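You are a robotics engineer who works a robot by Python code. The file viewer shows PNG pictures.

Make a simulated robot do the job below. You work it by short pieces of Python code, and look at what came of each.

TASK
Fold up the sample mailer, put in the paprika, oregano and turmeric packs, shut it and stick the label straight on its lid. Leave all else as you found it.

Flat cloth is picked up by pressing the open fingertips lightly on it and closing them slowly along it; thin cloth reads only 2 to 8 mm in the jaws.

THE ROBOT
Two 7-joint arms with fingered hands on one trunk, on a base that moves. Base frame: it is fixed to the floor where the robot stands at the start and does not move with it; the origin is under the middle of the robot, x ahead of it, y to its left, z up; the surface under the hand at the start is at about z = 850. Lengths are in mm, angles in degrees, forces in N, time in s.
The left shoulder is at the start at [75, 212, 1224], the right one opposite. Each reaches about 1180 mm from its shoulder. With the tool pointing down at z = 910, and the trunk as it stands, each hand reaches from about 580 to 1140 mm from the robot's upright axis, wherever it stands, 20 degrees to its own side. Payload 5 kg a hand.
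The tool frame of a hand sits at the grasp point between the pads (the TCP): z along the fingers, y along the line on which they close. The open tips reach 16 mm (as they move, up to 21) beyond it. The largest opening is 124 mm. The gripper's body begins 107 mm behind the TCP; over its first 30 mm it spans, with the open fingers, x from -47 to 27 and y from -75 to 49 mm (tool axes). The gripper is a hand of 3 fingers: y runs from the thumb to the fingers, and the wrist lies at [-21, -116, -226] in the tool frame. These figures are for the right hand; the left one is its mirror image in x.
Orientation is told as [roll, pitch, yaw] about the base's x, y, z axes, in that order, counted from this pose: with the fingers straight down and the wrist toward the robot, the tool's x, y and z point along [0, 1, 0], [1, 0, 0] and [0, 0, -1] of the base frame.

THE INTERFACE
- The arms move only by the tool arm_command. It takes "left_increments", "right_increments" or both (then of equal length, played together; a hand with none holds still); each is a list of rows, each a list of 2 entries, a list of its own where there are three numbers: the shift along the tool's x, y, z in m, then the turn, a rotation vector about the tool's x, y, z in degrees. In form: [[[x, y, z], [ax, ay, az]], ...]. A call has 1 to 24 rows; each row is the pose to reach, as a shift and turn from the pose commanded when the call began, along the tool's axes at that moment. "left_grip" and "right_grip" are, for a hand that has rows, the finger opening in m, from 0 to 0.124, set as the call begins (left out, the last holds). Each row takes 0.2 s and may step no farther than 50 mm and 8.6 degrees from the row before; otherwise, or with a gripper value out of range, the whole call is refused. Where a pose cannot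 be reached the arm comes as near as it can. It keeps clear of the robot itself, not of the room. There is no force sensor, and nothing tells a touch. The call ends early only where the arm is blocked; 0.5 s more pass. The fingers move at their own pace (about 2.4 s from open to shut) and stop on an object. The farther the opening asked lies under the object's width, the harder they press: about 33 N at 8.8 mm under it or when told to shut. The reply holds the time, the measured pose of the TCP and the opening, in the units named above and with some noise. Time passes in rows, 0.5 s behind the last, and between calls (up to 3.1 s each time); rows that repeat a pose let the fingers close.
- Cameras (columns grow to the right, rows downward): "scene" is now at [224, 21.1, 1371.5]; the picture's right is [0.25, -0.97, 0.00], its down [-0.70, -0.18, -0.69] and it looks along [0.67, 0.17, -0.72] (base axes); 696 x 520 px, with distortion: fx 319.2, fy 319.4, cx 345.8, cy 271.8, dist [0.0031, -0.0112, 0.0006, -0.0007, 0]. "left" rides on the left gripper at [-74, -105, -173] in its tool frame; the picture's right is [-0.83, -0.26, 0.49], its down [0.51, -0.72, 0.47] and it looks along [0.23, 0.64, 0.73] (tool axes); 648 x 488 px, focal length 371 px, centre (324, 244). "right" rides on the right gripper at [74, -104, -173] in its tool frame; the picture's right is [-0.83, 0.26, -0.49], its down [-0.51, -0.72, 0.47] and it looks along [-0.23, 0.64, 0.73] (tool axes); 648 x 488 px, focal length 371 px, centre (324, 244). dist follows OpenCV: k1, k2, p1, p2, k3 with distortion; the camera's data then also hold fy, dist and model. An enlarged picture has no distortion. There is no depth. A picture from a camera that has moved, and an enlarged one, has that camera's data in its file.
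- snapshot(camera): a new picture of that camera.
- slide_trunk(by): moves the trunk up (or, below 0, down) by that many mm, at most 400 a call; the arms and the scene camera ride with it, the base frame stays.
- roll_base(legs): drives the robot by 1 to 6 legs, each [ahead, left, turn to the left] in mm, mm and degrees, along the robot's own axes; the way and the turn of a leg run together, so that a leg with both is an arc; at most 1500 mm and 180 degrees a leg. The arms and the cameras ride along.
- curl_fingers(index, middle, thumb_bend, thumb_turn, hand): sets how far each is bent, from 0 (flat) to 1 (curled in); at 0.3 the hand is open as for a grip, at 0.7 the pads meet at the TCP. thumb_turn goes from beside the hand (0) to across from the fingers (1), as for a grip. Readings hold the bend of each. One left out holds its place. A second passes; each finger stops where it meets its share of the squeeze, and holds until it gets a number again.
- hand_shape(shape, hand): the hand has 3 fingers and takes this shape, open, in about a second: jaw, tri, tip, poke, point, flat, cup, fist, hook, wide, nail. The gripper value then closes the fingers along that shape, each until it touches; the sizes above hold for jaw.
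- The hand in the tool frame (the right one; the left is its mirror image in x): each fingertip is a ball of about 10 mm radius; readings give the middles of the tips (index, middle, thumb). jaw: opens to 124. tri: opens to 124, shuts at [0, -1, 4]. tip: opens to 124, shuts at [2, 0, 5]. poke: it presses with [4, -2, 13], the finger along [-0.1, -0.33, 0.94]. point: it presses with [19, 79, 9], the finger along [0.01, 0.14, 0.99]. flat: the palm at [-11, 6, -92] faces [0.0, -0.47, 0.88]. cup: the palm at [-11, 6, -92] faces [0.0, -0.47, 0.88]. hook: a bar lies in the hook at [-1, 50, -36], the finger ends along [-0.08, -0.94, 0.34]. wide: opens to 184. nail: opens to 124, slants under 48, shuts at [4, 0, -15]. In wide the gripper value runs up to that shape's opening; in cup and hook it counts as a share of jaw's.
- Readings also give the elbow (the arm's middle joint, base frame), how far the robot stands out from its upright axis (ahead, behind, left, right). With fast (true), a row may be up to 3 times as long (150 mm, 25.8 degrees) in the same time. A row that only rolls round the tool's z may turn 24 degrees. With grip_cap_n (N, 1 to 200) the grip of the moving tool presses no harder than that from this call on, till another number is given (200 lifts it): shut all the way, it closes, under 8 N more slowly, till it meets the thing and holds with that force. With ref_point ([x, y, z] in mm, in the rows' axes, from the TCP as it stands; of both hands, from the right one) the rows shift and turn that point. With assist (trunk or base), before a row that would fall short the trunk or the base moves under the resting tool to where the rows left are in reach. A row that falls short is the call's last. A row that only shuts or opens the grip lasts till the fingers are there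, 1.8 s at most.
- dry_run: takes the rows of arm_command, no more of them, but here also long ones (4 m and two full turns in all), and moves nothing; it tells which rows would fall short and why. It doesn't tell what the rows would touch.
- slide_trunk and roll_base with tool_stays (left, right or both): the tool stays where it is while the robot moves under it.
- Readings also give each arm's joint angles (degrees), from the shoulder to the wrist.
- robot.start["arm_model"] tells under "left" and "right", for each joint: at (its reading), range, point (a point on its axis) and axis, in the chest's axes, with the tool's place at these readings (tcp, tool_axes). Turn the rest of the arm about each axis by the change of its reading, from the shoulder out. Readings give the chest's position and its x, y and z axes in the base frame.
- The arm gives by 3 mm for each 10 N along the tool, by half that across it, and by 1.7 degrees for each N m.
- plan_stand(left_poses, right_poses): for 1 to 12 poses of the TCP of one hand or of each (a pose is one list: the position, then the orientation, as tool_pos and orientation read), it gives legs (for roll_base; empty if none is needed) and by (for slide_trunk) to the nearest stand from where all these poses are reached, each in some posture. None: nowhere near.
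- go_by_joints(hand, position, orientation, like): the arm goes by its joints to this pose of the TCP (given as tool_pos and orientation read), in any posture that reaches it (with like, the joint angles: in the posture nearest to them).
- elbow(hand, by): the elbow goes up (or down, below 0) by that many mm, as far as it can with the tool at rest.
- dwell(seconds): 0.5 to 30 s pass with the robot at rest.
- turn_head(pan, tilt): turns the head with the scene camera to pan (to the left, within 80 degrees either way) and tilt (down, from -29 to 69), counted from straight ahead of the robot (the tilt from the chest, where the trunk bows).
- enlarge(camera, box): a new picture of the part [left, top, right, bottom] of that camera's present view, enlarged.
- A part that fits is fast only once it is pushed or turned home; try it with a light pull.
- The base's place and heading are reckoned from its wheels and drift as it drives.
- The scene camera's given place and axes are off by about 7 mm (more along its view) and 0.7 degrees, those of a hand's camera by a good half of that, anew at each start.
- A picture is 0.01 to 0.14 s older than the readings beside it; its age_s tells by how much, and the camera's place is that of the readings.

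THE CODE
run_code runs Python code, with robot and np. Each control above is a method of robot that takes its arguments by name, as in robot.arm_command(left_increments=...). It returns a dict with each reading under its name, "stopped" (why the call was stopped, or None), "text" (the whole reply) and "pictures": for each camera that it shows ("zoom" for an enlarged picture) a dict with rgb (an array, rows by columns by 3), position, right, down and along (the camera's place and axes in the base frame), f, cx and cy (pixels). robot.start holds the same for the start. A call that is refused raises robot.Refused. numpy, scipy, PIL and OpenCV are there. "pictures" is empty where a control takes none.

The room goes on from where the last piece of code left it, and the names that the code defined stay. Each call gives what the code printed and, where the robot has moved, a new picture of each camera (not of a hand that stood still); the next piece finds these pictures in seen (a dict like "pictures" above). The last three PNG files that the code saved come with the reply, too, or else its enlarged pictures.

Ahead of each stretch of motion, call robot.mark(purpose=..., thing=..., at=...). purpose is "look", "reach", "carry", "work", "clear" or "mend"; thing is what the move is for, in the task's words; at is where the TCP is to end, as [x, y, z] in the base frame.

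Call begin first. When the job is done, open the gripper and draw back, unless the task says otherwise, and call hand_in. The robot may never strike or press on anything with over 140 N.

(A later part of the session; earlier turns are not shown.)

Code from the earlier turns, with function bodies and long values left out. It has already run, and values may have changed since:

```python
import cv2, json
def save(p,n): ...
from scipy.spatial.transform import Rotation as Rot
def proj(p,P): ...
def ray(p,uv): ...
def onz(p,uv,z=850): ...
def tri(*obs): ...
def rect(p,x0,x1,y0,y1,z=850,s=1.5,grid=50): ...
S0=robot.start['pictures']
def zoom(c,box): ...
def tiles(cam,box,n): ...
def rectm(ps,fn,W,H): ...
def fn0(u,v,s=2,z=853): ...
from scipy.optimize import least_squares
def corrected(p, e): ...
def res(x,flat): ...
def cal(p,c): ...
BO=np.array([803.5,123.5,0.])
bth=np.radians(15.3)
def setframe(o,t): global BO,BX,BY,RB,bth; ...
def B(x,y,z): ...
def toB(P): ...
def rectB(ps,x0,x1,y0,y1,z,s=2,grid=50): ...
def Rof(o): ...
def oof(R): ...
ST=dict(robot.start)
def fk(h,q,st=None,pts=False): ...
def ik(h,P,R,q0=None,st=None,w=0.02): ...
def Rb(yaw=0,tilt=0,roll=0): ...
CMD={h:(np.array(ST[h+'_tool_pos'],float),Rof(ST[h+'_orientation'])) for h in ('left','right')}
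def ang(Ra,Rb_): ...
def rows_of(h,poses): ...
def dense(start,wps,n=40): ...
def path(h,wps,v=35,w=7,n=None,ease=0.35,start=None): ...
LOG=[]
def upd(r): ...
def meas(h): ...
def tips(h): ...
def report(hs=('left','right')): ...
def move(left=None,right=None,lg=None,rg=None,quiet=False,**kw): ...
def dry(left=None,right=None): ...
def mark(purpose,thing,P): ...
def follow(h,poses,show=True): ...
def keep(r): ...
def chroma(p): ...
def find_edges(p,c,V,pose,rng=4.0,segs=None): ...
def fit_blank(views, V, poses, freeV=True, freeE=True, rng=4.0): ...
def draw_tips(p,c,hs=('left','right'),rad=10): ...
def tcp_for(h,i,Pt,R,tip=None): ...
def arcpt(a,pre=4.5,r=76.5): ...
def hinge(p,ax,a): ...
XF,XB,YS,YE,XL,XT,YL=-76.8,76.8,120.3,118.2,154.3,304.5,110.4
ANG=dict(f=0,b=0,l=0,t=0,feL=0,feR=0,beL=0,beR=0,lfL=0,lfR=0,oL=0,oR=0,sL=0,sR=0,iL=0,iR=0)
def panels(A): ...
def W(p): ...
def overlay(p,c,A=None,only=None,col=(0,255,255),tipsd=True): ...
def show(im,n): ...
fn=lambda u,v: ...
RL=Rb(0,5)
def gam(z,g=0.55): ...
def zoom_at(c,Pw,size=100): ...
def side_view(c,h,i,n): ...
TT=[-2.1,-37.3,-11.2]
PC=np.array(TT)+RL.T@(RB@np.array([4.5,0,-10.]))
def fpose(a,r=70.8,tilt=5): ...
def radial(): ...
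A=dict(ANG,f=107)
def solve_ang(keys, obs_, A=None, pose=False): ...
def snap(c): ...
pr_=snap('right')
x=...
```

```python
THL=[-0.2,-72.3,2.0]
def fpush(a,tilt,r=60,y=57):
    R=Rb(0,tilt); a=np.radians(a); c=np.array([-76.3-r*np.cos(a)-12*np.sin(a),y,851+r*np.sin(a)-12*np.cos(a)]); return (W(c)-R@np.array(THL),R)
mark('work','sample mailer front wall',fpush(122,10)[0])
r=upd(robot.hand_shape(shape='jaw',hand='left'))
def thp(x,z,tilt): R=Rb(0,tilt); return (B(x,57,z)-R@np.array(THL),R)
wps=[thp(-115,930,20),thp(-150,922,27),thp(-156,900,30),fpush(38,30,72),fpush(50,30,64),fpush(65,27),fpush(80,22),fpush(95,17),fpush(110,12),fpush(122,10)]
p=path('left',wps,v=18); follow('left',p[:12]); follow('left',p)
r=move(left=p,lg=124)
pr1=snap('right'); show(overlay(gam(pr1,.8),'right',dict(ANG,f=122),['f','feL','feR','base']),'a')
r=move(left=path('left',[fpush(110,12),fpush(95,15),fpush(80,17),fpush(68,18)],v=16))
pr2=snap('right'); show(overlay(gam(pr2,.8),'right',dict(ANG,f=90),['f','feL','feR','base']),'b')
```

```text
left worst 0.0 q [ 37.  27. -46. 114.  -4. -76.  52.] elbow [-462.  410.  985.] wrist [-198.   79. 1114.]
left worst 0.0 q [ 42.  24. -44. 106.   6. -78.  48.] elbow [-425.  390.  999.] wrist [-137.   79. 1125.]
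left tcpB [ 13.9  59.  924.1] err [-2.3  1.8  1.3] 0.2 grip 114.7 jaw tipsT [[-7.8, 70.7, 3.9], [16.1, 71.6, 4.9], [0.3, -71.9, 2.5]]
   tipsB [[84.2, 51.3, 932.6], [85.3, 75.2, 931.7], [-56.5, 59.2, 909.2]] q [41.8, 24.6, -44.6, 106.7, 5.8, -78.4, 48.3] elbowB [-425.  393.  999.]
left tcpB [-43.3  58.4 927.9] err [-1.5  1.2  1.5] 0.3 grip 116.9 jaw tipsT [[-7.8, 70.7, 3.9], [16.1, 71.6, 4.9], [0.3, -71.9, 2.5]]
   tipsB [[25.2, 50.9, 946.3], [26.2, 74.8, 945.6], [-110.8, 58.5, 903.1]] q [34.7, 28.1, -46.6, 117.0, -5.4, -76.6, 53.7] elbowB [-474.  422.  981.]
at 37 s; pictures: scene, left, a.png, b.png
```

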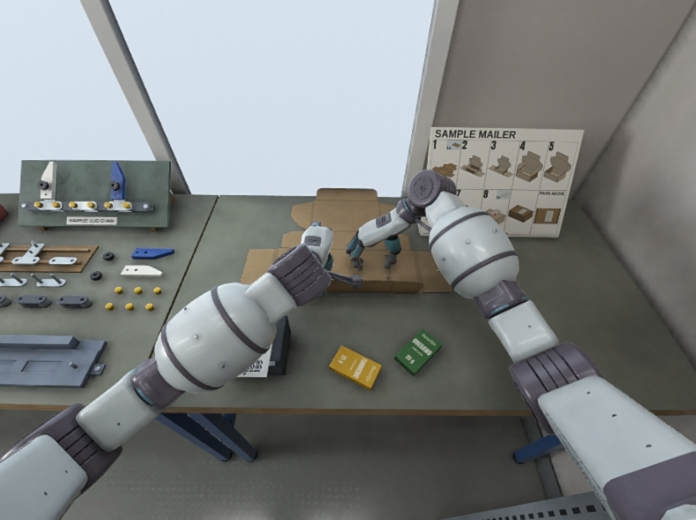

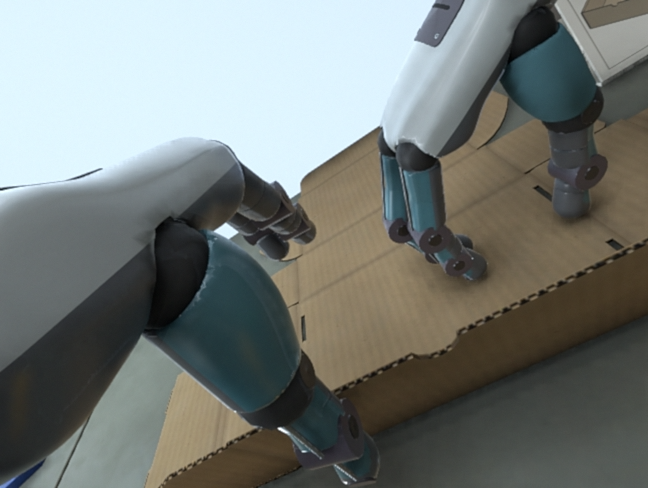

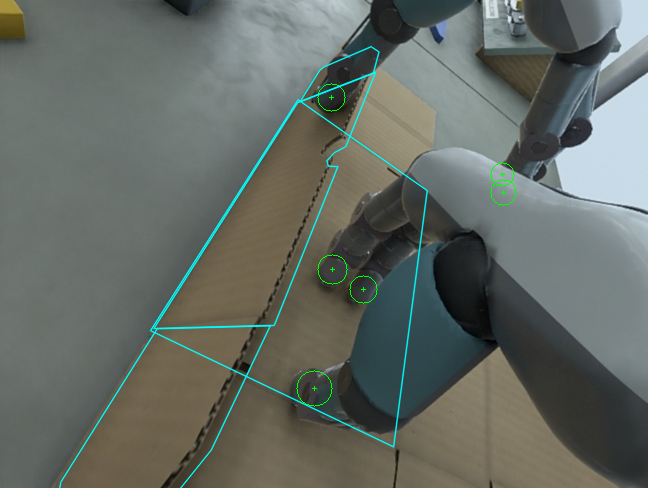

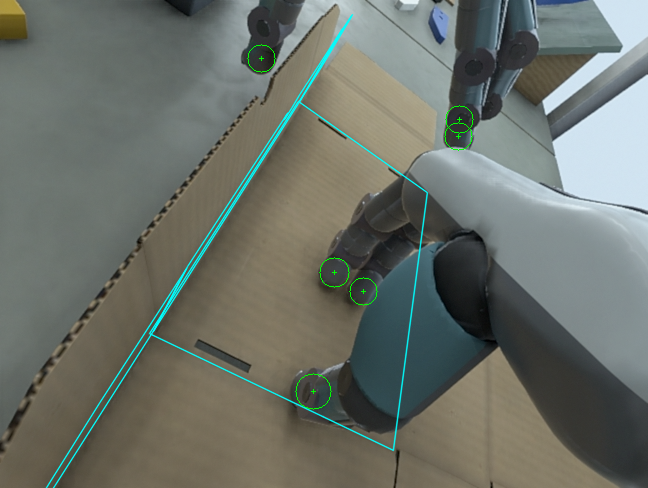

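```python
x1=solve_ang(['f'],[(pr1,'right','f',1,(258,325)),(pr1,'right','f',2,(329,168))],dict(ANG,f=118))
x2=solve_ang(['f'],[(pr2,'right','f',1,(141,243)),(pr2,'right','f',2,(257,99))],dict(ANG,f=75))
ANG['f']=x2[0]
show(overlay(gam(snap('right'),.8),'right',ANG,['f','feL','feR','base']),'a')
show(overlay(gam(snap('left'),.8),'left',ANG,['f','feL','feR','base']),'b')
```

```text
{'f': 118.9} res [10.1, -5.8, 5.2, -7.6]
{'f': 77.2} res [-0.2, 0.4, 1.5, -3.1]
at 39 s; pictures: a.png, b.png
```

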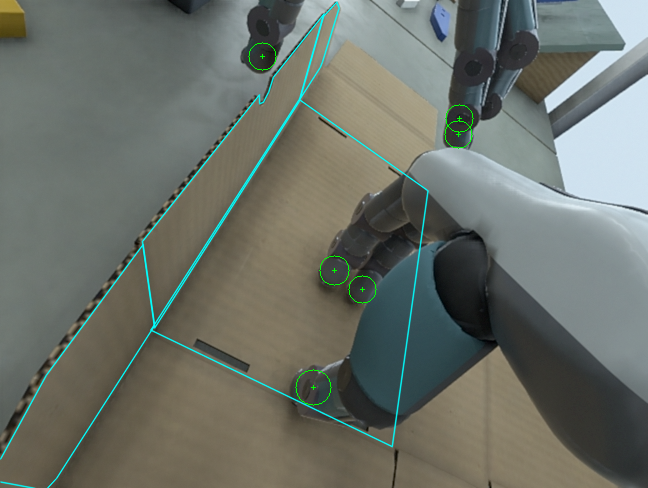

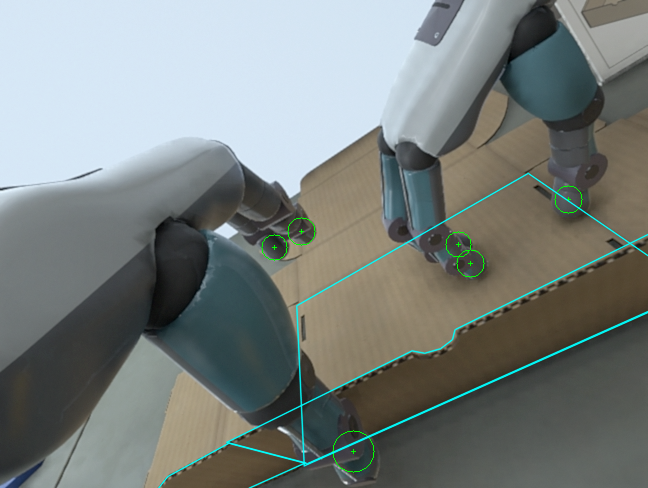

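```python
mark('work','sample mailer front wall',fpush(137,5)[0])
r=move(left=path('left',[fpush(80,17),fpush(95,15),fpush(110,12),fpush(124,8),fpush(137,5)],v=16))
pr1=snap('right'); show(overlay(gam(pr1,.8),'right',dict(ANG,f=134),['f','feL','feR','base']),'a')
mark('clear','sample mailer front wall',thp(-100,950,10)[0])
r=move(left=path('left',[fpush(124,8),fpush(110,10),fpush(95,10,64),fpush(82,10,72),thp(-100,950,10)],v=18))
pr2=snap('right'); show(overlay(gam(pr2,.8),'right',dict(ANG,f=90),['f','feL','feR','base']),'b')
```

```text
left tcpB [ 28.8  58.4 910.1] err [-2.4  1.2  1.1] 0.2 grip 116.8 jaw tipsT [[-7.8, 70.7, 3.9], [16.1, 71.6, 4.9], [0.2, -76.1, 1.0]]
   tipsB [[99.6, 50.5, 912.2], [100.6, 74.4, 911.4], [-46.9, 58.7, 902.6]] q [44.3, 23.0, -44.3, 101.7, 10.7, -79.7, 45.7] elbowB [-405.  384. 1006.]
left tcpB [-30.3  58.2 964.5] err [-1.2  1.  -0. ] 0.3 grip 117.4 jaw tipsT [[-7.8, 70.7, 3.9], [16.1, 71.6, 4.9], [0.4, -72.3, 1.9]]
   tipsB [[39.9, 50.1, 973.0], [41.1, 74.0, 972.3], [-101.2, 59.0, 950.0]] q [40.9, 26.1, -43.9, 115.6, 6.4, -85.4, 48.5] elbowB [-431.  405. 1004.]
at 43 s; pictures: scene, left, a.png, b.png
```

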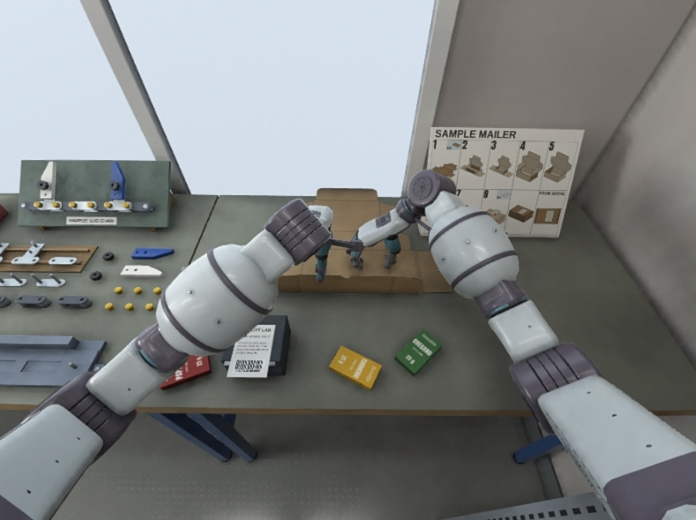

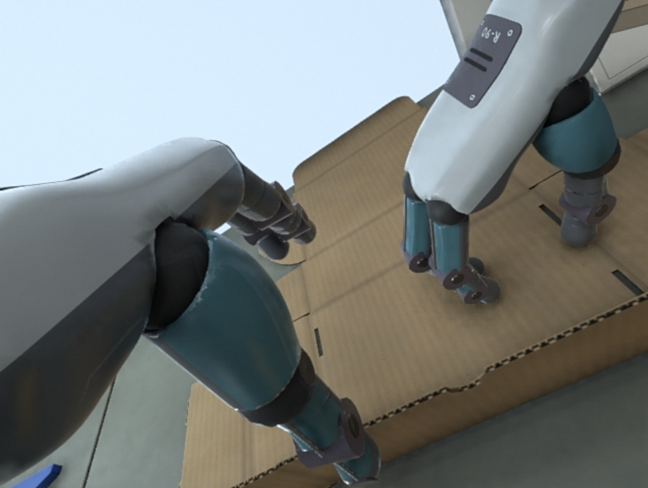

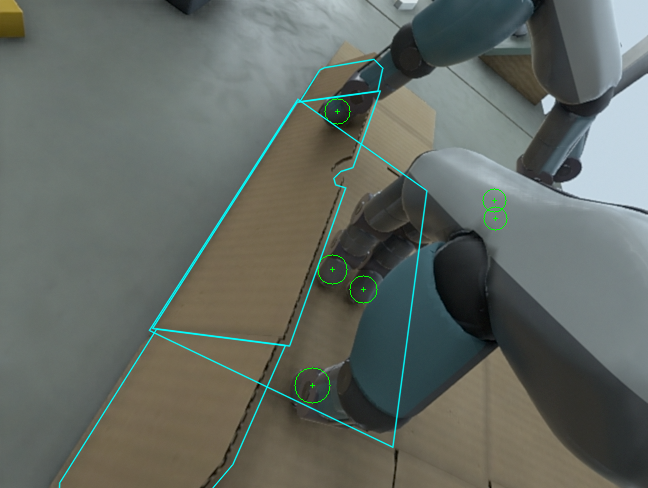

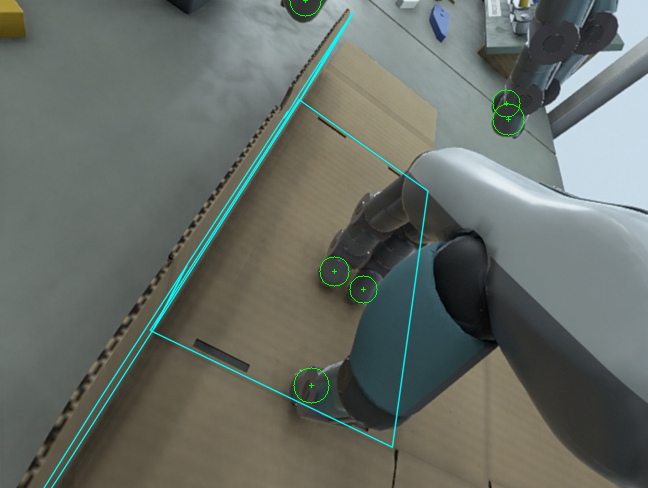

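```python
x1=solve_ang(['f'],[(pr1,'right','f',1,(280,345))],dict(ANG,f=130))
x2=solve_ang(['f'],[(pr2,'right','f',1,(173,257))],dict(ANG,f=85)); ANG['f']=x2[0]
def onplane_tool(p,c,h,uv,xplane):
    o,d=ray(cal(p,c),uv); P,R=meas(h); o=R.T@(o-P); d=R.T@d; return (o+d*(xplane-o[0])/d[0]).round(1)
def tool_view(c,h,xplane,n,s=2.5):
    P,R=meas(h); ps=[cal(gam(p,.7),c) for p in tiles(c,[0,0,648,488] if c!='scene' else [200,120,560,400],2)]
    fn=lambda u,v: P+R[:,0]*xplane+R[:,1]*(-160+u[...,None]/s)+R[:,2]*(-230+v[...,None]/s)
    im=rectm(ps,fn,int(290*s),int(260*s))
    for y in range(-150,130,25):
        for z in range(-225,30,25):
            cv2.drawMarker(im,(int((y+160)*s),int((z+230)*s)),(255,255,0),0,5)
        cv2.putText(im,str(y),(int((y+160)*s)-10,10),0,.35,(255,255,0))
    for z in range(-225,30,25): cv2.putText(im,str(z),(0,int((z+230)*s)+4),0,.35,(255,255,0))
    show(im,n)
tool_view('left','left',-18,'a'); tool_view('left','right',18,'b'); tool_view('scene','right',18,'c')
```

```text
{'f': 131.1} res [6.0, -4.2]
{'f': 86.1} res [0.6, -1.3]
at 47 s; pictures: a.png, b.png, c.png
```

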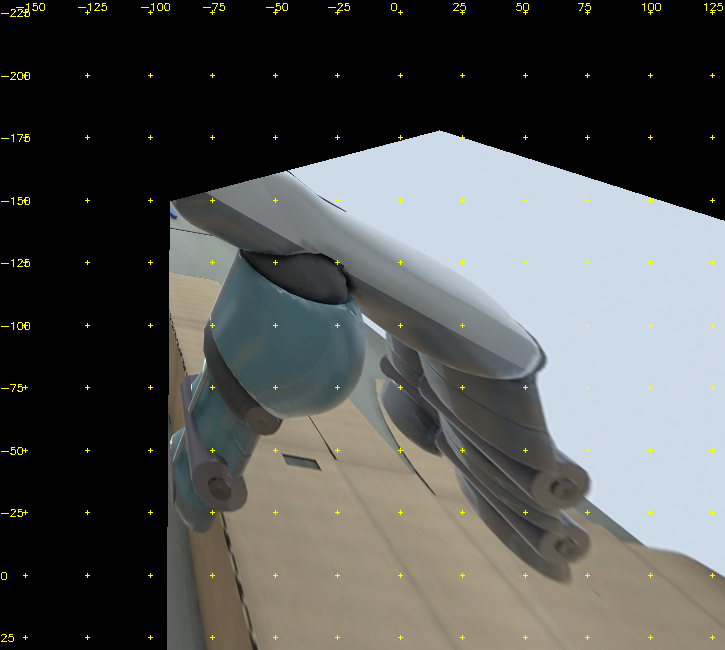

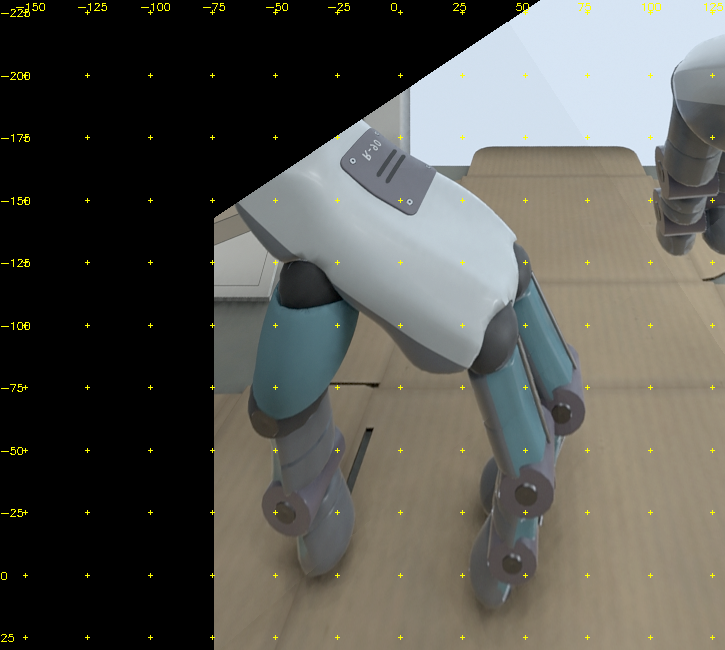

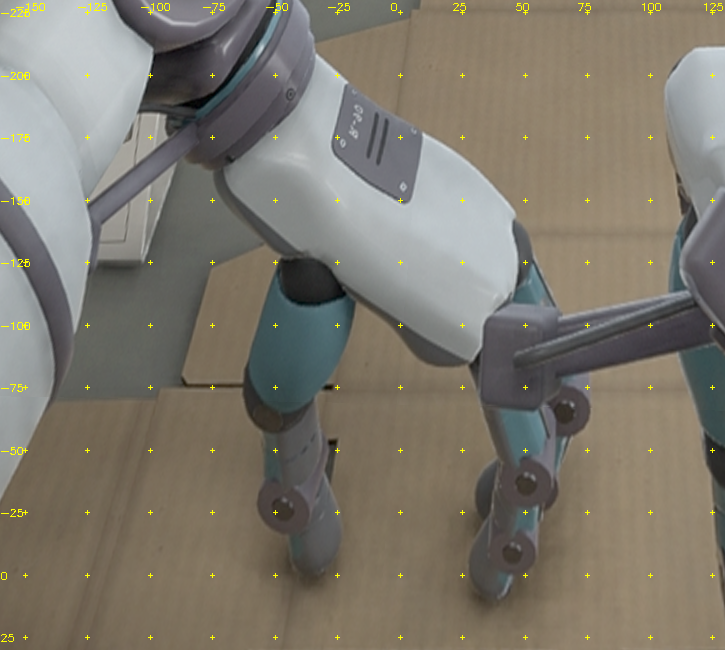

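```python
def lerp3(g,a,b,c): 
    return np.array([np.interp(g,[0,55,124],[a[i],b[i],c[i]]) for i in range(len(a))])
def hand_spheres(h,g,shape='jaw'):
    m=1 if h=='right' else -1; S=[]
    def cap(n,a,b,r0,r1=None):
        a=np.array(a,float);b=np.array(b,float); r1=r0 if r1 is None else r1; k=max(2,int(np.linalg.norm(b-a)/6)+1)
        for t in np.linspace(0,1,k):
            p=a+(b-a)*t; S.append((n,p[0]*m,p[1],p[2],r0+(r1-r0)*t))
    pip=lerp3(g,(35,-33),(50,-36),(65,-40)); dip=lerp3(g,(22,-9),(44,-11),(69,-15)); tip=lerp3(g,(10,5),(37,4.6),(71.5,4.5))
    for n,x0,x1 in (('index',8,8.3),('middle',-19,-16)):
        cap(n,(x0,33,-87),(x0,*pip),11.5); cap(n,(x0,*pip),(x1,*dip),11); cap(n+'_tip',(x1,*dip),(x1,*tip),10.3,10)
    tm=lerp3(g,(-42,-63),(-51,-65),(-58,-66)); ti=lerp3(g,(-25,-26),(-45,-27),(-72,-32)); tt=lerp3(g,(-11,4),(-38,3.8),(-72,2))
    cap('thumb_base',(0,-35,-118),(0,*tm),21,16); cap('thumb',(0,*tm),(0,*ti),12.5); cap('thumb_tip',(0,*ti),(0,*tt),11.5,10.5)
    for x in (6,-10,-26): cap('palm',(x,-50,-152),(x,26,-97),19)
    cap('wrist',(-21,-66,-172),(-21,-83,-184),40); cap('wrist',(-21,-83,-184),(-21,-116,-226),45,52)
    cap('cam',(74,-104,-178),(74,-104,-178.1),22); cap('cam',(74,-104,-180),(10,-75,-180),10)
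    return np.array([s[0] for s in S]),np.array([s[1:4] for s in S]),np.array([s[4] for s in S])
def poly_dist(pts,poly):
    o=poly[0]; n=np.zeros(3)
    for a,b in zip(poly,np.roll(poly,-1,0)): n+=np.cross(a-o,b-o)
    n/=np.linalg.norm(n); u=poly[1]-o; u/=np.linalg.norm(u); v=np.cross(n,u)
    q=np.stack([(pts-o)@u,(pts-o)@v],1); pl=np.stack([(poly-o)@u,(poly-o)@v],1); dn=(pts-o)@n
    d=np.full(len(pts),1e9); inside=np.zeros(len(pts),bool)
    for a,b in zip(pl,np.roll(pl,-1,0)):
        e=b-a; t=np.clip(((q-a)@e)/(e@e+1e-9),0,1); d=np.minimum(d,np.linalg.norm(q-a-t[:,None]*e,axis=1))
        inside^=((a[1]>q[:,1])!=(b[1]>q[:,1]))&(q[:,0]<a[0]+e[0]*(q[:,1]-a[1])/(e[1]+1e-12))
    d[inside]=0; return np.hypot(d,dn)
TO,TR=BO.copy(),RB.copy()   # table frame, fixed
def toT(P): return (np.asarray(P)-TO)@TR
def Tw(x,y,z): return TO+TR@np.array([x,y,z],float)
def boxd(p,lo,hi): return np.linalg.norm(np.maximum(np.maximum(np.array(lo)-p,p-np.array(hi)),0),axis=1)
OBST={'table':((-372,-900,800),(335,1200,850)),'holder':((-304,127,850),(-192,247,924)),'window':((382,-900,700),(400,900,2000)),'turmeric':((-328,-85,850),(-228,32,872)),'oregano':((-298,-235,850),(-182,-110,872)),'paprika':((-335,290,850),(-238,410,872)),'lefttable':((-340,480,850),(335,1200,905))}
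zc=cal(snap('scene'),'scene'); zc0=cal(S0['scene'],'scene')
CARD=np.array([[137,-227,852],[137,-560,852],[225,-560,1110],[225,-227,1110]],float)
def arm_spheres(h,P,R,g,q=None):
    n,c,r=hand_spheres(h,g); c=P+c@R.T
    if q is not None:
        _,_,J=fk(h,q,pts=True); w,e,s_=J[5][0],J[3][0],J[1][0]; d=(e-w)/np.linalg.norm(e-w)
        ex=[('forearm',w+d*t,rr) for t,rr in ((60,55),(110,75),(140,82),(170,75),(230,50),(290,50),(350,55),(440,65))]+[('upper',e+(s_-e)*t,60) for t in (.15,.3,.5)]
        n=np.concatenate([n,[x[0] for x in ex]]); c=np.vstack([c,[x[1] for x in ex]]); r=np.concatenate([r,[x[2] for x in ex]])
    return n,c,r
def clear(h,P,R,g,A=None,q=None,thr=8,Tbox=None,other=None,pn=None):
    n,c,r=arm_spheres(h,P,R,g,q); out={}
    def add(k,d):
        for nm in set(n[d<thr]): out[nm+'/'+k]=round(float(d[n==nm].min()),0)
    ct=toT(c)
    for k,(lo,hi) in OBST.items(): add(k,boxd(ct,lo,hi)-r)
    add('card',poly_dist(ct,CARD)-r)
    cb=toB(c)
    for k,poly in (pn or panels(A or ANG)).items():
        if Tbox is not None: poly=poly@Tbox[:3,:3].T+Tbox[:3,3]
        add(k,poly_dist(cb,poly)-r-1)
    if other is not None:
        n2,c2,r2=other; D=np.linalg.norm(c[:,None]-c2[None],axis=2)-r[:,None]-r2[None]; add('OTHER',D.min(1)-10)
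    return {str(k):v for k,v in out.items()}
def Rdir(z,y):
    z=np.array(z,float); z/=np.linalg.norm(z); y=np.array(y,float); y-=z*(y@z); y/=np.linalg.norm(y); return RB@np.array([np.cross(y,z),y,z]).T
print(toT(tri((zc,(584,130)),(zc0,(611,89)))[0]),toT(onz(zc,(559,238),852)))
FM=np.array([4,71.3,4.4])  # between the left finger tips, open
def side_pose(tipB,roll,pitch,yaw=0,h='left'):
    # hand from the side; roll 0: fingers below, 90: fingers on the far side; pitch: pointing down
    m=1 if h=='left' else -1
    Rr=Rot.from_euler('z',m*yaw,degrees=True).as_matrix()@Rot.from_euler('y',-roll,degrees=True).as_matrix()
    z=Rr@np.array([0,-m,0.]); y=Rr@np.array([0,0,-1.])
    Rp=Rot.from_rotvec(np.cross(z,[0,0,-1.])*np.radians(pitch)).as_matrix()
    R=Rdir(Rp@z,Rp@y); return (B(*tipB)-R@(FM*[m,1,1]),R)
q=ST['left_joint angles']
for tipB,roll,pitch,yaw in (((130,100,875),45,0,0),((130,100,875),45,0,15),((130,100,875),20,0,15),((130,100,880),60,10,15),((90,100,915),80,15,10),((45,100,905),90,20,0)):
    P_,R_=side_pose(tipB,roll,pitch,yaw); q=follow('left',path('left',[(P_,R_)],v=60,w=20)); print('   ',clear('left',P_,R_,124,q=q,thr=12))
```

```text
[ 275.88430669 -637.36684829 1120.7       ] [ 137.85198803 -650.19626145  852.        ]
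left worst 0.0 q [ 34.  11.  -2.  76.  70. -71.  60.] elbow [-455.  312.  952.] wrist [-15. 330. 995.]
    {'middle_tip/table': 6.0, 'middle/table': 7.0, 'middle_tip/b': 3.0, 'middle/b': 4.0, 'middle_tip/beL': 5.0, 'middle/beL': 4.0}
left worst 0.0 q [ 27.   8.  -1.  87.  58. -60.  74.] elbow [-506.  284.  923.] wrist [-69. 285. 995.]
    {'middle_tip/table': 6.0, 'middle/table': 7.0, 'forearm/holder': -21.0, 'middle_tip/b': 3.0, 'middle/b': 4.0, 'middle_tip/beL': 5.0, 'middle/beL': 4.0}
left worst 0.0 q [ 36.   4.   5.  81.  51. -82.  92.] elbow [-438.  252.  953.] wrist [  -7.  301. 1045.]
    {'middle_tip/table': 11.0, 'forearm/holder': 11.0, 'middle_tip/b': 8.0, 'middle/b': 9.0, 'middle_tip/beL': 10.0, 'middle/beL': 9.0}
left worst 0.0 q [ 25.  12.  -8.  91.  52. -50.  68.] elbow [-523.  316.  923.] wrist [-90. 261. 997.]
    {'middle_tip/table': 10.0, 'forearm/holder': -23.0, 'middle_tip/b': 7.0, 'middle/b': 10.0, 'middle_tip/beL': 10.0, 'middle/beL': 10.0}
left worst 0.0 q [ 22.  23. -16.  97.  66. -38.  47.] elbow [-557.  396.  937.] wrist [-132.  282.  989.]
    {'forearm/holder': 4.0}
left worst 0.0 q [ 20.  27. -16.  95.  86. -42.  18.] elbow [-572.  426.  947.] wrist [-142.  322.  967.]
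    {'forearm/paprika': 7.0, 'thumb/f': 9.0, 'thumb_tip/f': 6.0, 'thumb/feL': -3.0, 'thumb_base/feL': -6.0, 'thumb_tip/feL': 5.0}
at 49 s; pictures: none, as the robot has not moved
```

```python
CARD=np.array([[137,-227,852],[137,-650,852],[276,-650,1120],[276,-227,1120]],float)
def Tmat(R,t): T=np.eye(4); T[:3,:3]=R; T[:3,3]=t; return T
def boxT(xf,zf,pitch,roll):
    R=(Rot.from_euler('x',roll,degrees=True)*Rot.from_euler('y',pitch,degrees=True)).as_matrix(); p=np.array([XF,0,851.])
    return Tmat(R,np.array([xf,0,zf])-R@p)
def fmid(h,g): 
    y=np.interp(g,[0,55,124],[10,37,71.5]); return np.array([-4 if h=='right' else 4,y,4.6])
def side_pose(h,tipB,g,roll,pitch,yaw=0,ref=None):
    m=1 if h=='left' else -1
    Rr=Rot.from_euler('z',m*yaw,degrees=True).as_matrix()@Rot.from_euler('y',-roll,degrees=True).as_matrix()
    z=Rr@np.array([0,-m,0.]); y=Rr@np.array([0,0,-1.])
    Rp=Rot.from_rotvec(np.cross(z,[0,0,-1.])*np.radians(pitch)).as_matrix()
    R=Rdir(Rp@z,Rp@y); return (B(*tipB)-R@(fmid(h,g) if ref is None else ref),R)
TB=boxT(-115,851+100,18.5,-8); A=dict(ANG,b=7,l=7.6,t=4,oR=-3,oL=3)
pn={k:(v@TB[:3,:3].T+TB[:3,3]) for k,v in panels(A).items()}
for k in ('b','beR','iR','t','lfL','iL'): print(k,pn[k].round(0).tolist()[:8])
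for tipB,roll,pitch,yaw in (((100,-215,876),20,0,0),((105,-160,876),20,0,0),((105,-108,876),20,0,0),((105,-108,876),30,0,0),((110,-108,876),10,0,0)):
    P_,R_=side_pose('right',tipB,85,roll,pitch,yaw); q=follow('right',path('right',[(P_,R_)],v=60,w=20)); print('   ',clear('right',P_,R_,85,q=q,thr=12,pn=pn))
dry(right=[(P_,R_)])
```

```text
b [[31.0, -124.0, 920.0], [107.0, -126.0, 905.0], [107.0, 108.0, 872.0], [31.0, 110.0, 887.0]]
beR [[34.0, -124.0, 920.0], [105.0, -126.0, 905.0], [102.0, -172.0, 912.0], [89.0, -197.0, 918.0], [38.0, -195.0, 929.0], [34.0, -191.0, 929.0]]
iR [[-113.0, -204.0, 975.0], [-111.0, -278.0, 981.0], [-97.0, -279.0, 976.0], [-96.0, -282.0, 976.0], [-71.0, -283.0, 968.0], [-70.0, -280.0, 967.0], [-19.0, -283.0, 950.0], [-18.0, -286.0, 950.0]]
t [[256.0, -114.0, 893.0], [309.0, -114.0, 893.0], [321.0, -110.0, 892.0], [327.0, -97.0, 891.0], [327.0, 77.0, 866.0], [321.0, 90.0, 864.0], [309.0, 94.0, 864.0], [256.0, 94.0, 864.0]]
lfL [[109.0, 101.0, 873.0], [110.0, 111.0, 871.0], [116.0, 123.0, 869.0], [129.0, 138.0, 866.0], [150.0, 152.0, 863.0], [174.0, 167.0, 859.0], [226.0, 166.0, 856.0], [250.0, 99.0, 863.0]]
iL [[-111.0, 204.0, 927.0], [-106.0, 278.0, 919.0], [-91.0, 277.0, 914.0], [-90.0, 280.0, 913.0], [-66.0, 279.0, 905.0], [-65.0, 276.0, 905.0], [-14.0, 274.0, 888.0], [-13.0, 277.0, 888.0]]
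right worst 0.0 q [ 42.  20.   1.  65.  71. -90.  75.] elbow [-409. -366. 1002.] wrist [  26. -445. 1028.]
    {'middle_tip/table': 9.0, 'middle/table': 5.0}
right worst 0.0 q [ 41.  16.   0.  67.  68. -88.  78.] elbow [-407. -335.  991.] wrist [  31. -390. 1028.]
    {'middle_tip/table': 9.0, 'middle/table': 5.0}
right worst 0.0 q [ 41.  12.  -1.  70.  65. -87.  81.] elbow [-408. -306.  981.] wrist [  31. -338. 1028.]
    {'middle_tip/table': 9.0, 'middle/table': 5.0, 'index_tip/l': 10.0, 'palm/beR': 3.0, 'forearm/iR': -24.0, 'wrist/iR': 10.0}
right worst 0.0 q [ 37.  12.   1.  74.  66. -82.  72.] elbow [-433. -303.  964.] wrist [   6. -338. 1013.]
    {'middle_tip/table': 7.0, 'middle/table': 3.0, 'index_tip/b': 11.0, 'index_tip/l': 8.0, 'palm/beR': 2.0, 'index/beR': 12.0, 'index_tip/lfR': 11.0, 'palm/iR': -1.0, 'forearm/iR': -27.0, 'wrist/iR': -7.0}
right worst 0.0 q [ 46.  12.  -2.  64.  65. -92.  87.] elbow [-377. -305. 1005.] wrist [  64. -338. 1038.]
    {'middle_tip/table': 11.0, 'middle/table': 7.0, 'index_tip/l': 12.0, 'palm/beR': 3.0, 'forearm/iR': -11.0}
every row is in reach
right fingertips at the last pose, as now bent (base frame): [[943.0, 55.0, 894.0], [921.0, 49.0, 889.0], [923.0, 48.0, 965.0]]
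at 51 s; pictures: scene
```

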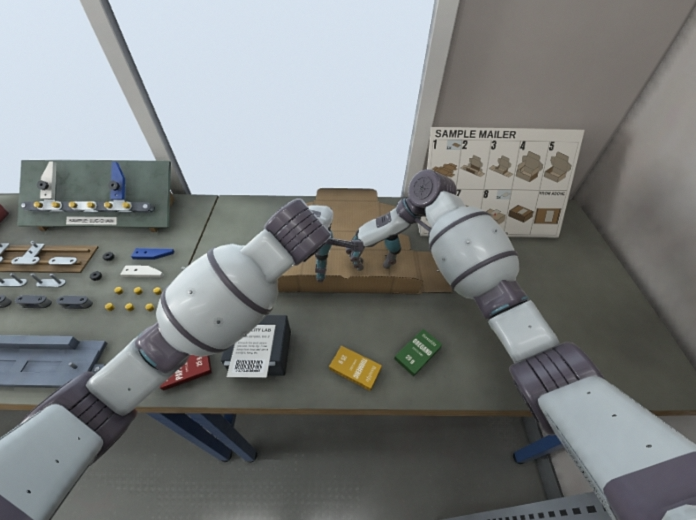

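```python
TB=boxT(-122,851+46,6,-12); A=dict(ANG,b=5,l=1,t=0,oR=-3,oL=6,beL=10,lfL=6)
pn={k:(v@TB[:3,:3].T+TB[:3,3]) for k,v in panels(A).items()}
for k in ('b','beR','iR','feL','lfL','iL'): print(k,pn[k].round(0).tolist()[:6])
for tipB,roll,pitch,yaw in (((98,-215,876),20,0,0),((98,-160,876),20,0,0),((98,-108,876),20,0,0),((98,-108,876),15,0,0),((98,-108,876),15,-4,0)):
    P_,R_=side_pose('right',tipB,85,roll,pitch,yaw); q=follow('right',path('right',[(P_,R_)],v=60,w=20)); print('   ',clear('right',P_,R_,85,q=q,thr=15,pn=pn))
# way from the hold to the waiting pose
PW=side_pose('right',(98,-222,885),85,18,0,0)
wps=[(B(10,-80,900),CMD['right'][1]),side_pose('right',(60,-175,955),85,60,45,0),side_pose('right',(95,-222,915),85,28,12,0),PW]
p=path('right',wps); print(len(p)); q=ST['right_joint angles']
oth=arm_spheres('left',*meas('left'),124,ST['left_joint angles'])
for P_,R_ in p:
    q,e,er=ik('right',P_,R_,q); print(toB(P_).round(0),q.round(0),round(e,1),clear('right',P_,R_,70,q=q,other=oth))
```

```text
b [[31.0, -119.0, 907.0], [108.0, -119.0, 906.0], [108.0, 112.0, 856.0], [31.0, 112.0, 858.0]]
beR [[34.0, -119.0, 907.0], [106.0, -119.0, 906.0], [103.0, -165.0, 915.0], [90.0, -189.0, 921.0], [38.0, -189.0, 922.0], [34.0, -185.0, 921.0]]
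iR [[-119.0, -202.0, 936.0], [-117.0, -275.0, 947.0], [-101.0, -276.0, 946.0], [-100.0, -279.0, 946.0], [-74.0, -279.0, 944.0], [-73.0, -276.0, 943.0]]
feL [[-121.0, 116.0, 875.0], [-118.0, 131.0, 945.0], [-118.0, 176.0, 932.0], [-119.0, 198.0, 915.0], [-121.0, 187.0, 864.0], [-121.0, 182.0, 861.0]]
lfL [[110.0, 104.0, 858.0], [112.0, 115.0, 857.0], [118.0, 127.0, 856.0], [131.0, 142.0, 854.0], [152.0, 157.0, 853.0], [176.0, 172.0, 851.0]]
iL [[-118.0, 202.0, 864.0], [-114.0, 277.0, 856.0], [-98.0, 276.0, 854.0], [-97.0, 279.0, 854.0], [-72.0, 279.0, 851.0], [-71.0, 276.0, 851.0]]
right worst 0.0 q [ 42.  20.   1.  65.  71. -90.  75.] elbow [-411. -366. 1000.] wrist [  24. -445. 1028.]
    {'middle_tip/table': 9.0, 'middle/table': 5.0, 'index/table': 14.0}
right worst 0.0 q [ 40.  16.   1.  69.  68. -89.  78.] elbow [-413. -336.  987.] wrist [  24. -390. 1028.]
    {'middle_tip/table': 9.0, 'middle/table': 5.0, 'index/table': 14.0, 'palm/iR': 12.0}
right worst 0.0 q [ 40.  12.  -0.  71.  65. -87.  81.] elbow [-415. -306.  977.] wrist [  24. -338. 1028.]
    {'middle_tip/table': 9.0, 'middle/table': 5.0, 'index/table': 14.0, 'index_tip/b': 12.0, 'index_tip/l': 11.0, 'palm/beR': 8.0, 'index_tip/lfR': 13.0, 'palm/iR': 8.0, 'forearm/iR': -0.0, 'wrist/iR': 10.0}
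right worst 0.0 q [ 42.  12.  -1.  69.  65. -90.  85.] elbow [-401. -306.  986.] wrist [  38. -338. 1034.]
    {'middle_tip/table': 10.0, 'middle/table': 6.0, 'index/table': 13.0, 'index_tip/b': 13.0, 'index_tip/l': 12.0, 'palm/beR': 8.0, 'index_tip/lfR': 14.0, 'palm/iR': 14.0, 'forearm/iR': 5.0}
right worst 0.0 q [ 42.  13.  -1.  67.  69. -89.  83.] elbow [-403. -310.  986.] wrist [  38. -349. 1017.]
    {'index_tip/table': 15.0, 'middle/table': 3.0, 'middle_tip/table': 9.0, 'index/table': 10.0, 'index_tip/b': 13.0, 'index_tip/l': 13.0, 'palm/beR': 14.0, 'index_tip/lfR': 14.0, 'palm/iR': 12.0, 'forearm/iR': 1.0, 'wrist/iR': 9.0}
33
[ 10. -79. 882.] [ 47.  19. -28.  80.  66. -89. -62.] 0.0 {}
[ 10. -81. 901.] [ 48.  20. -27.  81.  66. -90. -60.] 0.0 {}
[ 10. -83. 903.] [ 47.  20. -26.  81.  66. -89. -57.] 0.0 {}
[ 11. -86. 907.] [ 47.  20. -25.  82.  66. -89. -52.] 0.0 {}
[ 11. -90. 910.] [ 46.  20. -23.  82.  66. -88. -48.] 0.0 {}
[ 11. -93. 913.] [ 45.  20. -22.  83.  65. -87. -43.] 0.0 {}
[ 12. -97. 917.] [ 44.  20. -20.  84.  65. -87. -38.] 0.0 {}
[  12. -100.  921.] [ 43.  20. -19.  85.  64. -86. -33.] 0.0 {}
[  12. -104.  925.] [ 42.  20. -17.  86.  63. -85. -28.] 0.0 {}
[  13. -108.  929.] [ 41.  20. -15.  87.  61. -84. -22.] 0.0 {}
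[  13. -112.  933.] [ 40.  20. -14.  88.  60. -84. -16.] 0.0 {}
[  13. -116.  937.] [ 39.  19. -12.  90.  58. -83. -10.] 0.0 {}
[  14. -121.  941.] [ 38.  19. -11.  91.  56. -83.  -3.] 0.0 {}
[  14. -125.  946.] [ 36.  19.  -9.  93.  54. -83.   3.] 0.0 {}
[  14. -129.  950.] [ 35.  18.  -8.  94.  52. -83.   9.] 0.0 {}
[  15. -133.  954.] [ 34.  17.  -6.  96.  49. -83.  16.] 0.0 {}
[  15. -138.  959.] [ 34.  17.  -5.  98.  46. -84.  23.] 0.0 {}
[  16. -142.  963.] [ 33.  16.  -3.  99.  43. -85.  29.] 0.0 {}
[  16. -146.  967.] [ 32.  15.  -2. 101.  40. -86.  35.] 0.0 {}
[  16. -150.  972.] [ 32.  14.  -1. 102.  37. -87.  42.] 0.0 {}
[  17. -154.  976.] [ 31.  12.  -0. 103.  34. -89.  48.] 0.0 {}
[  19. -160.  978.] [ 32.  11.   1. 104.  33. -91.  53.] 0.0 {}
[  27. -168.  976.] [ 33.  11.   4. 100.  35. -93.  55.] 0.0 {}
[  35. -176.  974.] [ 34.  10.   6.  97.  37. -94.  57.] 0.0 {}
[  43. -184.  972.] [ 36.  10.   8.  93.  39. -96.  59.] 0.0 {}
[  50. -192.  970.] [ 37.   9.  10.  90.  41. -97.  61.] 0.0 {}
[  58. -199.  967.] [ 38.   9.  12.  86.  43. -99.  64.] 0.0 {}
[  65. -207.  965.] [  40.    8.   14.   83.   44. -100.   66.] 0.0 {}
[  71. -213.  964.] [  41.    8.   16.   80.   45. -101.   68.] 0.0 {}
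[  76. -218.  958.] [  42.    8.   17.   76.   47. -101.   69.] 0.0 {}
[  80. -221.  950.] [  43.    8.   19.   72.   48. -102.   70.] 0.0 {}
[  83. -224.  943.] [  44.    8.   20.   68.   50. -103.   70.] 0.0 {}
[  86. -227.  936.] [  45.    8.   21.   65.   51. -103.   71.] 0.0 {}
at 51 s; pictures: none, as the robot has not moved
```

```python
def check(pl=None,pr=None,gl=124,gr=124,A=None,thr=6,step=2,pn=None,ign=()):
    n=max(len(pl or []),len(pr or [])); q={h:ST[h+'_joint angles'] for h in CMD}; worst={}
    ps={'left':pl or [CMD['left']],'right':pr or [CMD['right']]}; g={'left':gl,'right':gr}
    for i in list(range(0,n,step))+[n-1]:
        cur={}
        for h in ps:
            P_,R_=ps[h][min(i,len(ps[h])-1)]; q[h],e,er=ik(h,P_,R_,q[h]); gg=g[h] if np.isscalar(g[h]) else np.interp(i,np.linspace(0,n-1,len(g[h])),g[h]); cur[h]=(P_,R_,gg)
            if max(e,er)>1: worst[h+' IK']=(round(e,1),round(er,1),i)
        for h,o in (('left','right'),('right','left')):
            if not (pl if h=='left' else pr): continue
            Ai=A(i/(max(n-1,1))) if callable(A) else A
            for k,v in clear(h,*cur[h],A=Ai,q=q[h],thr=thr,pn=pn,other=arm_spheres(o,*cur[o],q[o])).items():
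                k=h[0].upper()+':'+k
                if any(s in k for s in ign): continue
                if k not in worst or v<worst[k][0]: worst[k]=(v,i)
    print('n',n,worst)
    for h in ps:
        if (pl if h=='left' else pr): print('  ',h,np.round(q[h]).tolist(),'elbow',toB(fk(h,q[h],pts=True)[2][3][0]).round(0))
PW=side_pose('right',(98,-226,886),85,15,0,0)
wps=[(B(10,-84,905),Rb(80,0)),side_pose('right',(60,-175,950),85,55,40,0),side_pose('right',(95,-224,912),85,25,10,0),PW]
pr=path('right',wps,w=7.3,ease=0.25)
RP=Rb(0,4)
pl=path('left',[(B(-70,42,958),Rb(0,6)),(B(-82,35,935),RP),(B(-80.5,35,906),RP)],n=20)
check(pl,pr,gl=[124,60,50,50,50,50],gr=85)
mark('reach','sample mailer front wall',pl[-1][0])
r=move(pl,pr,lg=50,rg=85)
```

```text
n 29 {}
   left [37.0, 25.0, -47.0, 116.0, 6.0, -88.0, 51.0] elbow [-459.  395.  978.]
   right [46.0, 9.0, 21.0, 63.0, 50.0, -105.0, 72.0] elbow [-371. -288. 1006.]
STOPPED stopped in row 8 (right hand): the arm was blocked; the commanded pose is now the measured one
clock: 54.2
left_tool_pos: [733.3, 159.4, 963.2]
left_orientation: [-0.3, -8.1, 15.4]
left_grip_width: 33.5
left_shape: jaw
left_bend: [0.66, 0.6, 0.62, 1.0]
left_fingertips: [[-7.6, 19.0, 2.4], [15.0, 25.8, 2.5], [-2.2, -12.8, -1.5]]
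left_joint angles: [40.4, 25.7, -44.5, 118.0, 7.0, -88.7, 49.4]
left_elbow: [268.5, 399.1, 995.8]
right_tool_pos: [837.3, 37.5, 923.2]
right_orientation: [11.3, -2.4, 74.7]
right_grip_width: 84.3
right_shape: jaw
right_bend: [0.43, 0.43, 0.43, 0.99]
right_fingertips: [[8.9, 52.7, 5.0], [-16.5, 52.1, 4.9], [-0.4, -53.3, 3.3]]
right_joint angles: [42.6, 17.9, -17.0, 86.6, 59.0, -87.5, -32.8]
right_elbow: [504.7, -314.8, 994.6]
left joints allow a turn about the tool's z of: [250.0, -90.0]
right joints allow a turn about the tool's z of: [110.0, -150.0]
trunk travel left (down, up): [-548.0, 15.0]
robot x, y, heading: [126.4, -59.3, 15.9]
stands out: [784.0, 260.0, 488.0, 430.0]
chest position: [127.3, -56.9, 1368.5]
chest axes: [[0.9454, 0.2704, -0.182], [-0.2751, 0.9614, -0.0006], [0.1749, 0.0506, 0.9833]]
head pan, tilt: [0.0, 50.0]
stopped in row 8 (right hand): the arm was blocked; the commanded pose is now the measured one
left tcpB [-53.4  49.7 963.2] err [28.2 14.7 35.5] 4.1 grip 33.5 jaw tipsT [[-7.6, 19.0, 2.4], [15.0, 25.8, 2.5], [-2.2, -12.8, -1.5]]
   tipsB [[-34.3, 42.0, 963.5], [-27.4, 64.5, 964.3], [-66.3, 47.5, 962.9]] q [40.4, 25.7, -44.5, 118.0, 7.0, -88.7, 49.4] elbowB [-436.  406.  996.]
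right tcpB [ 13.8 -95.8 923.2] err [ -3.2  41.  -34.6] 64.0 grip 84.3 jaw tipsT [[8.9, 52.7, 5.0], [-16.5, 52.1, 4.9], [-0.4, -53.3, 3.3]]
   tipsB [[32.6, -45.6, 922.3], [53.8, -58.7, 917.4], [-13.8, -141.2, 917.7]] q [42.6, 17.9, -17.0, 86.6, 59.0, -87.5, -32.8] elbowB [-402. -345.  995.]
at 54 s; pictures: scene, right, left
```

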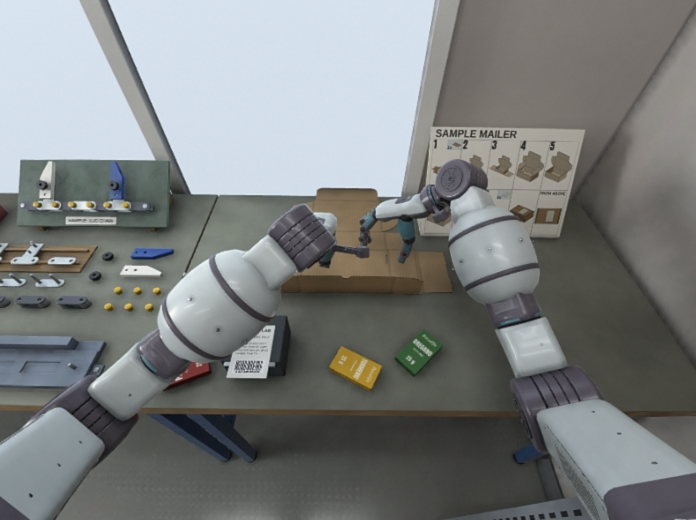

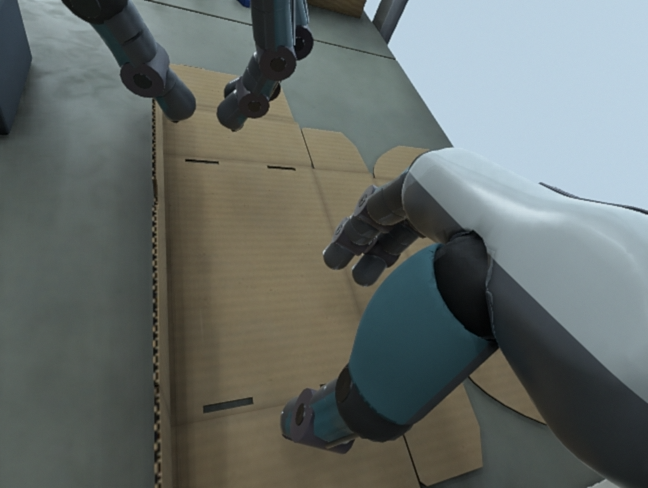

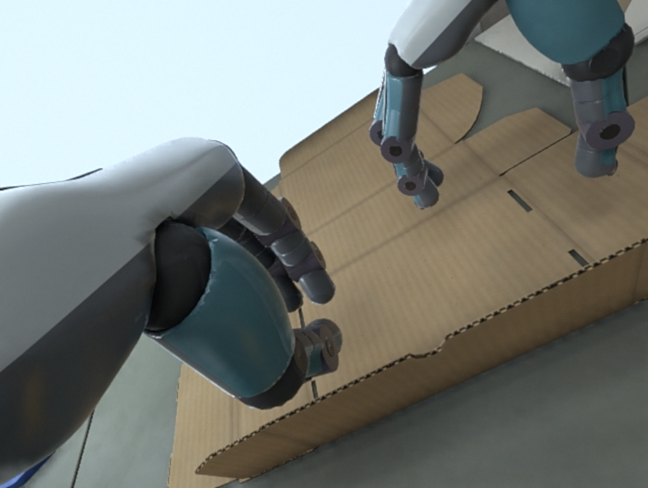

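```python
for h in CMD: CMD[h]=meas(h)
def camgap(h,q):
    P_,R_,J=fk(h,q,pts=True); m=1 if h=='right' else -1; c=P_+R_@np.array([74*m,-104,-173]); w=J[5][0]; d=-J[4][1]*np.sign(J[4][1]@(w-J[4][0])); v=c-w
    return round(v@d),round(np.linalg.norm(v-d*(v@d)))
for q in ([57.8,5.3,-15.9,123.1,3.3,-114.4,17.8],[47,19,-28.4,78.2,65.6,-87.9,-63.6],[44,18,-20,84,62,-87,-48],ST['right_joint angles'],[42,18,-15,87,59,-87,-20],[42,18,-15,87,59,-87,0]): print(q,camgap('right',q))
save(gam(zoom('scene',[400,140,570,330]),.8),'a.png')
dry(right=pr[5:15])
print(LOG[-2]['text'][-900:])
```

```text
[57.8, 5.3, -15.9, 123.1, 3.3, -114.4, 17.8] (13, 109)
[47, 19, -28.4, 78.2, 65.6, -87.9, -63.6] (93, 57)
[44, 18, -20, 84, 62, -87, -48] (83, 71)
[42.6, 17.9, -17.0, 86.6, 59.0, -87.5, -32.8] (68, 86)
[42, 18, -15, 87, 59, -87, -20] (51, 97)
[42, 18, -15, 87, 59, -87, 0] (20, 108)
every row is in reach
right fingertips at the last pose, as now bent (base frame): [[897.0, 25.0, 950.0], [901.0, 5.0, 935.0], [801.0, -17.0, 966.0]]
shape: jaw
left_bend: [0.31, 0.3, 0.33, 0.98]
left_fingertips: [[-7.8, 70.7, 3.9], [16.1, 71.6, 4.9], [0.4, -72.3, 1.9]]
left_joint angles: [40.9, 26.1, -43.9, 115.6, 6.4, -85.4, 48.5]
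left_elbow: [273.6, 399.4, 1003.9]
right_tool_pos: [828.4, 56.3, 868.9]
right_orientation: [-0.2, 0.2, 105.4]
right_grip_width: 54.4
right_shape: jaw
right_bend: [0.52, 0.52, 0.54, 1.0]
right_fingertips: [[8.2, 36.6, 4.3], [-16.4, 36.7, 5.3], [0.2, -38.5, 3.9]]
right_joint angles: [47.0, 18.9, -28.5, 78.4, 65.2, -87.9, -63.1]
right_elbow: [526.7, -305.1, 1017.4]
left joints allow a turn about the tool's z of: [240.0, -90.0]
trunk travel left (down, up): [-549.0, 14.0]
robot x, y, heading: [126.4, -59.3, 15.9]
stands out: [776.0, 260.0, 491.0, 440.0]
chest position: [125.4, -56.9, 1369.7]
chest axes: [[0.9461, 0.2707, -0.1781], [-0.2751, 0.9614, -0.0002], [0.1711, 0.0492, 0.984]]
head pan, tilt: [0.0, 50.0]
at 55 s; pictures: scene, left, a.png
```

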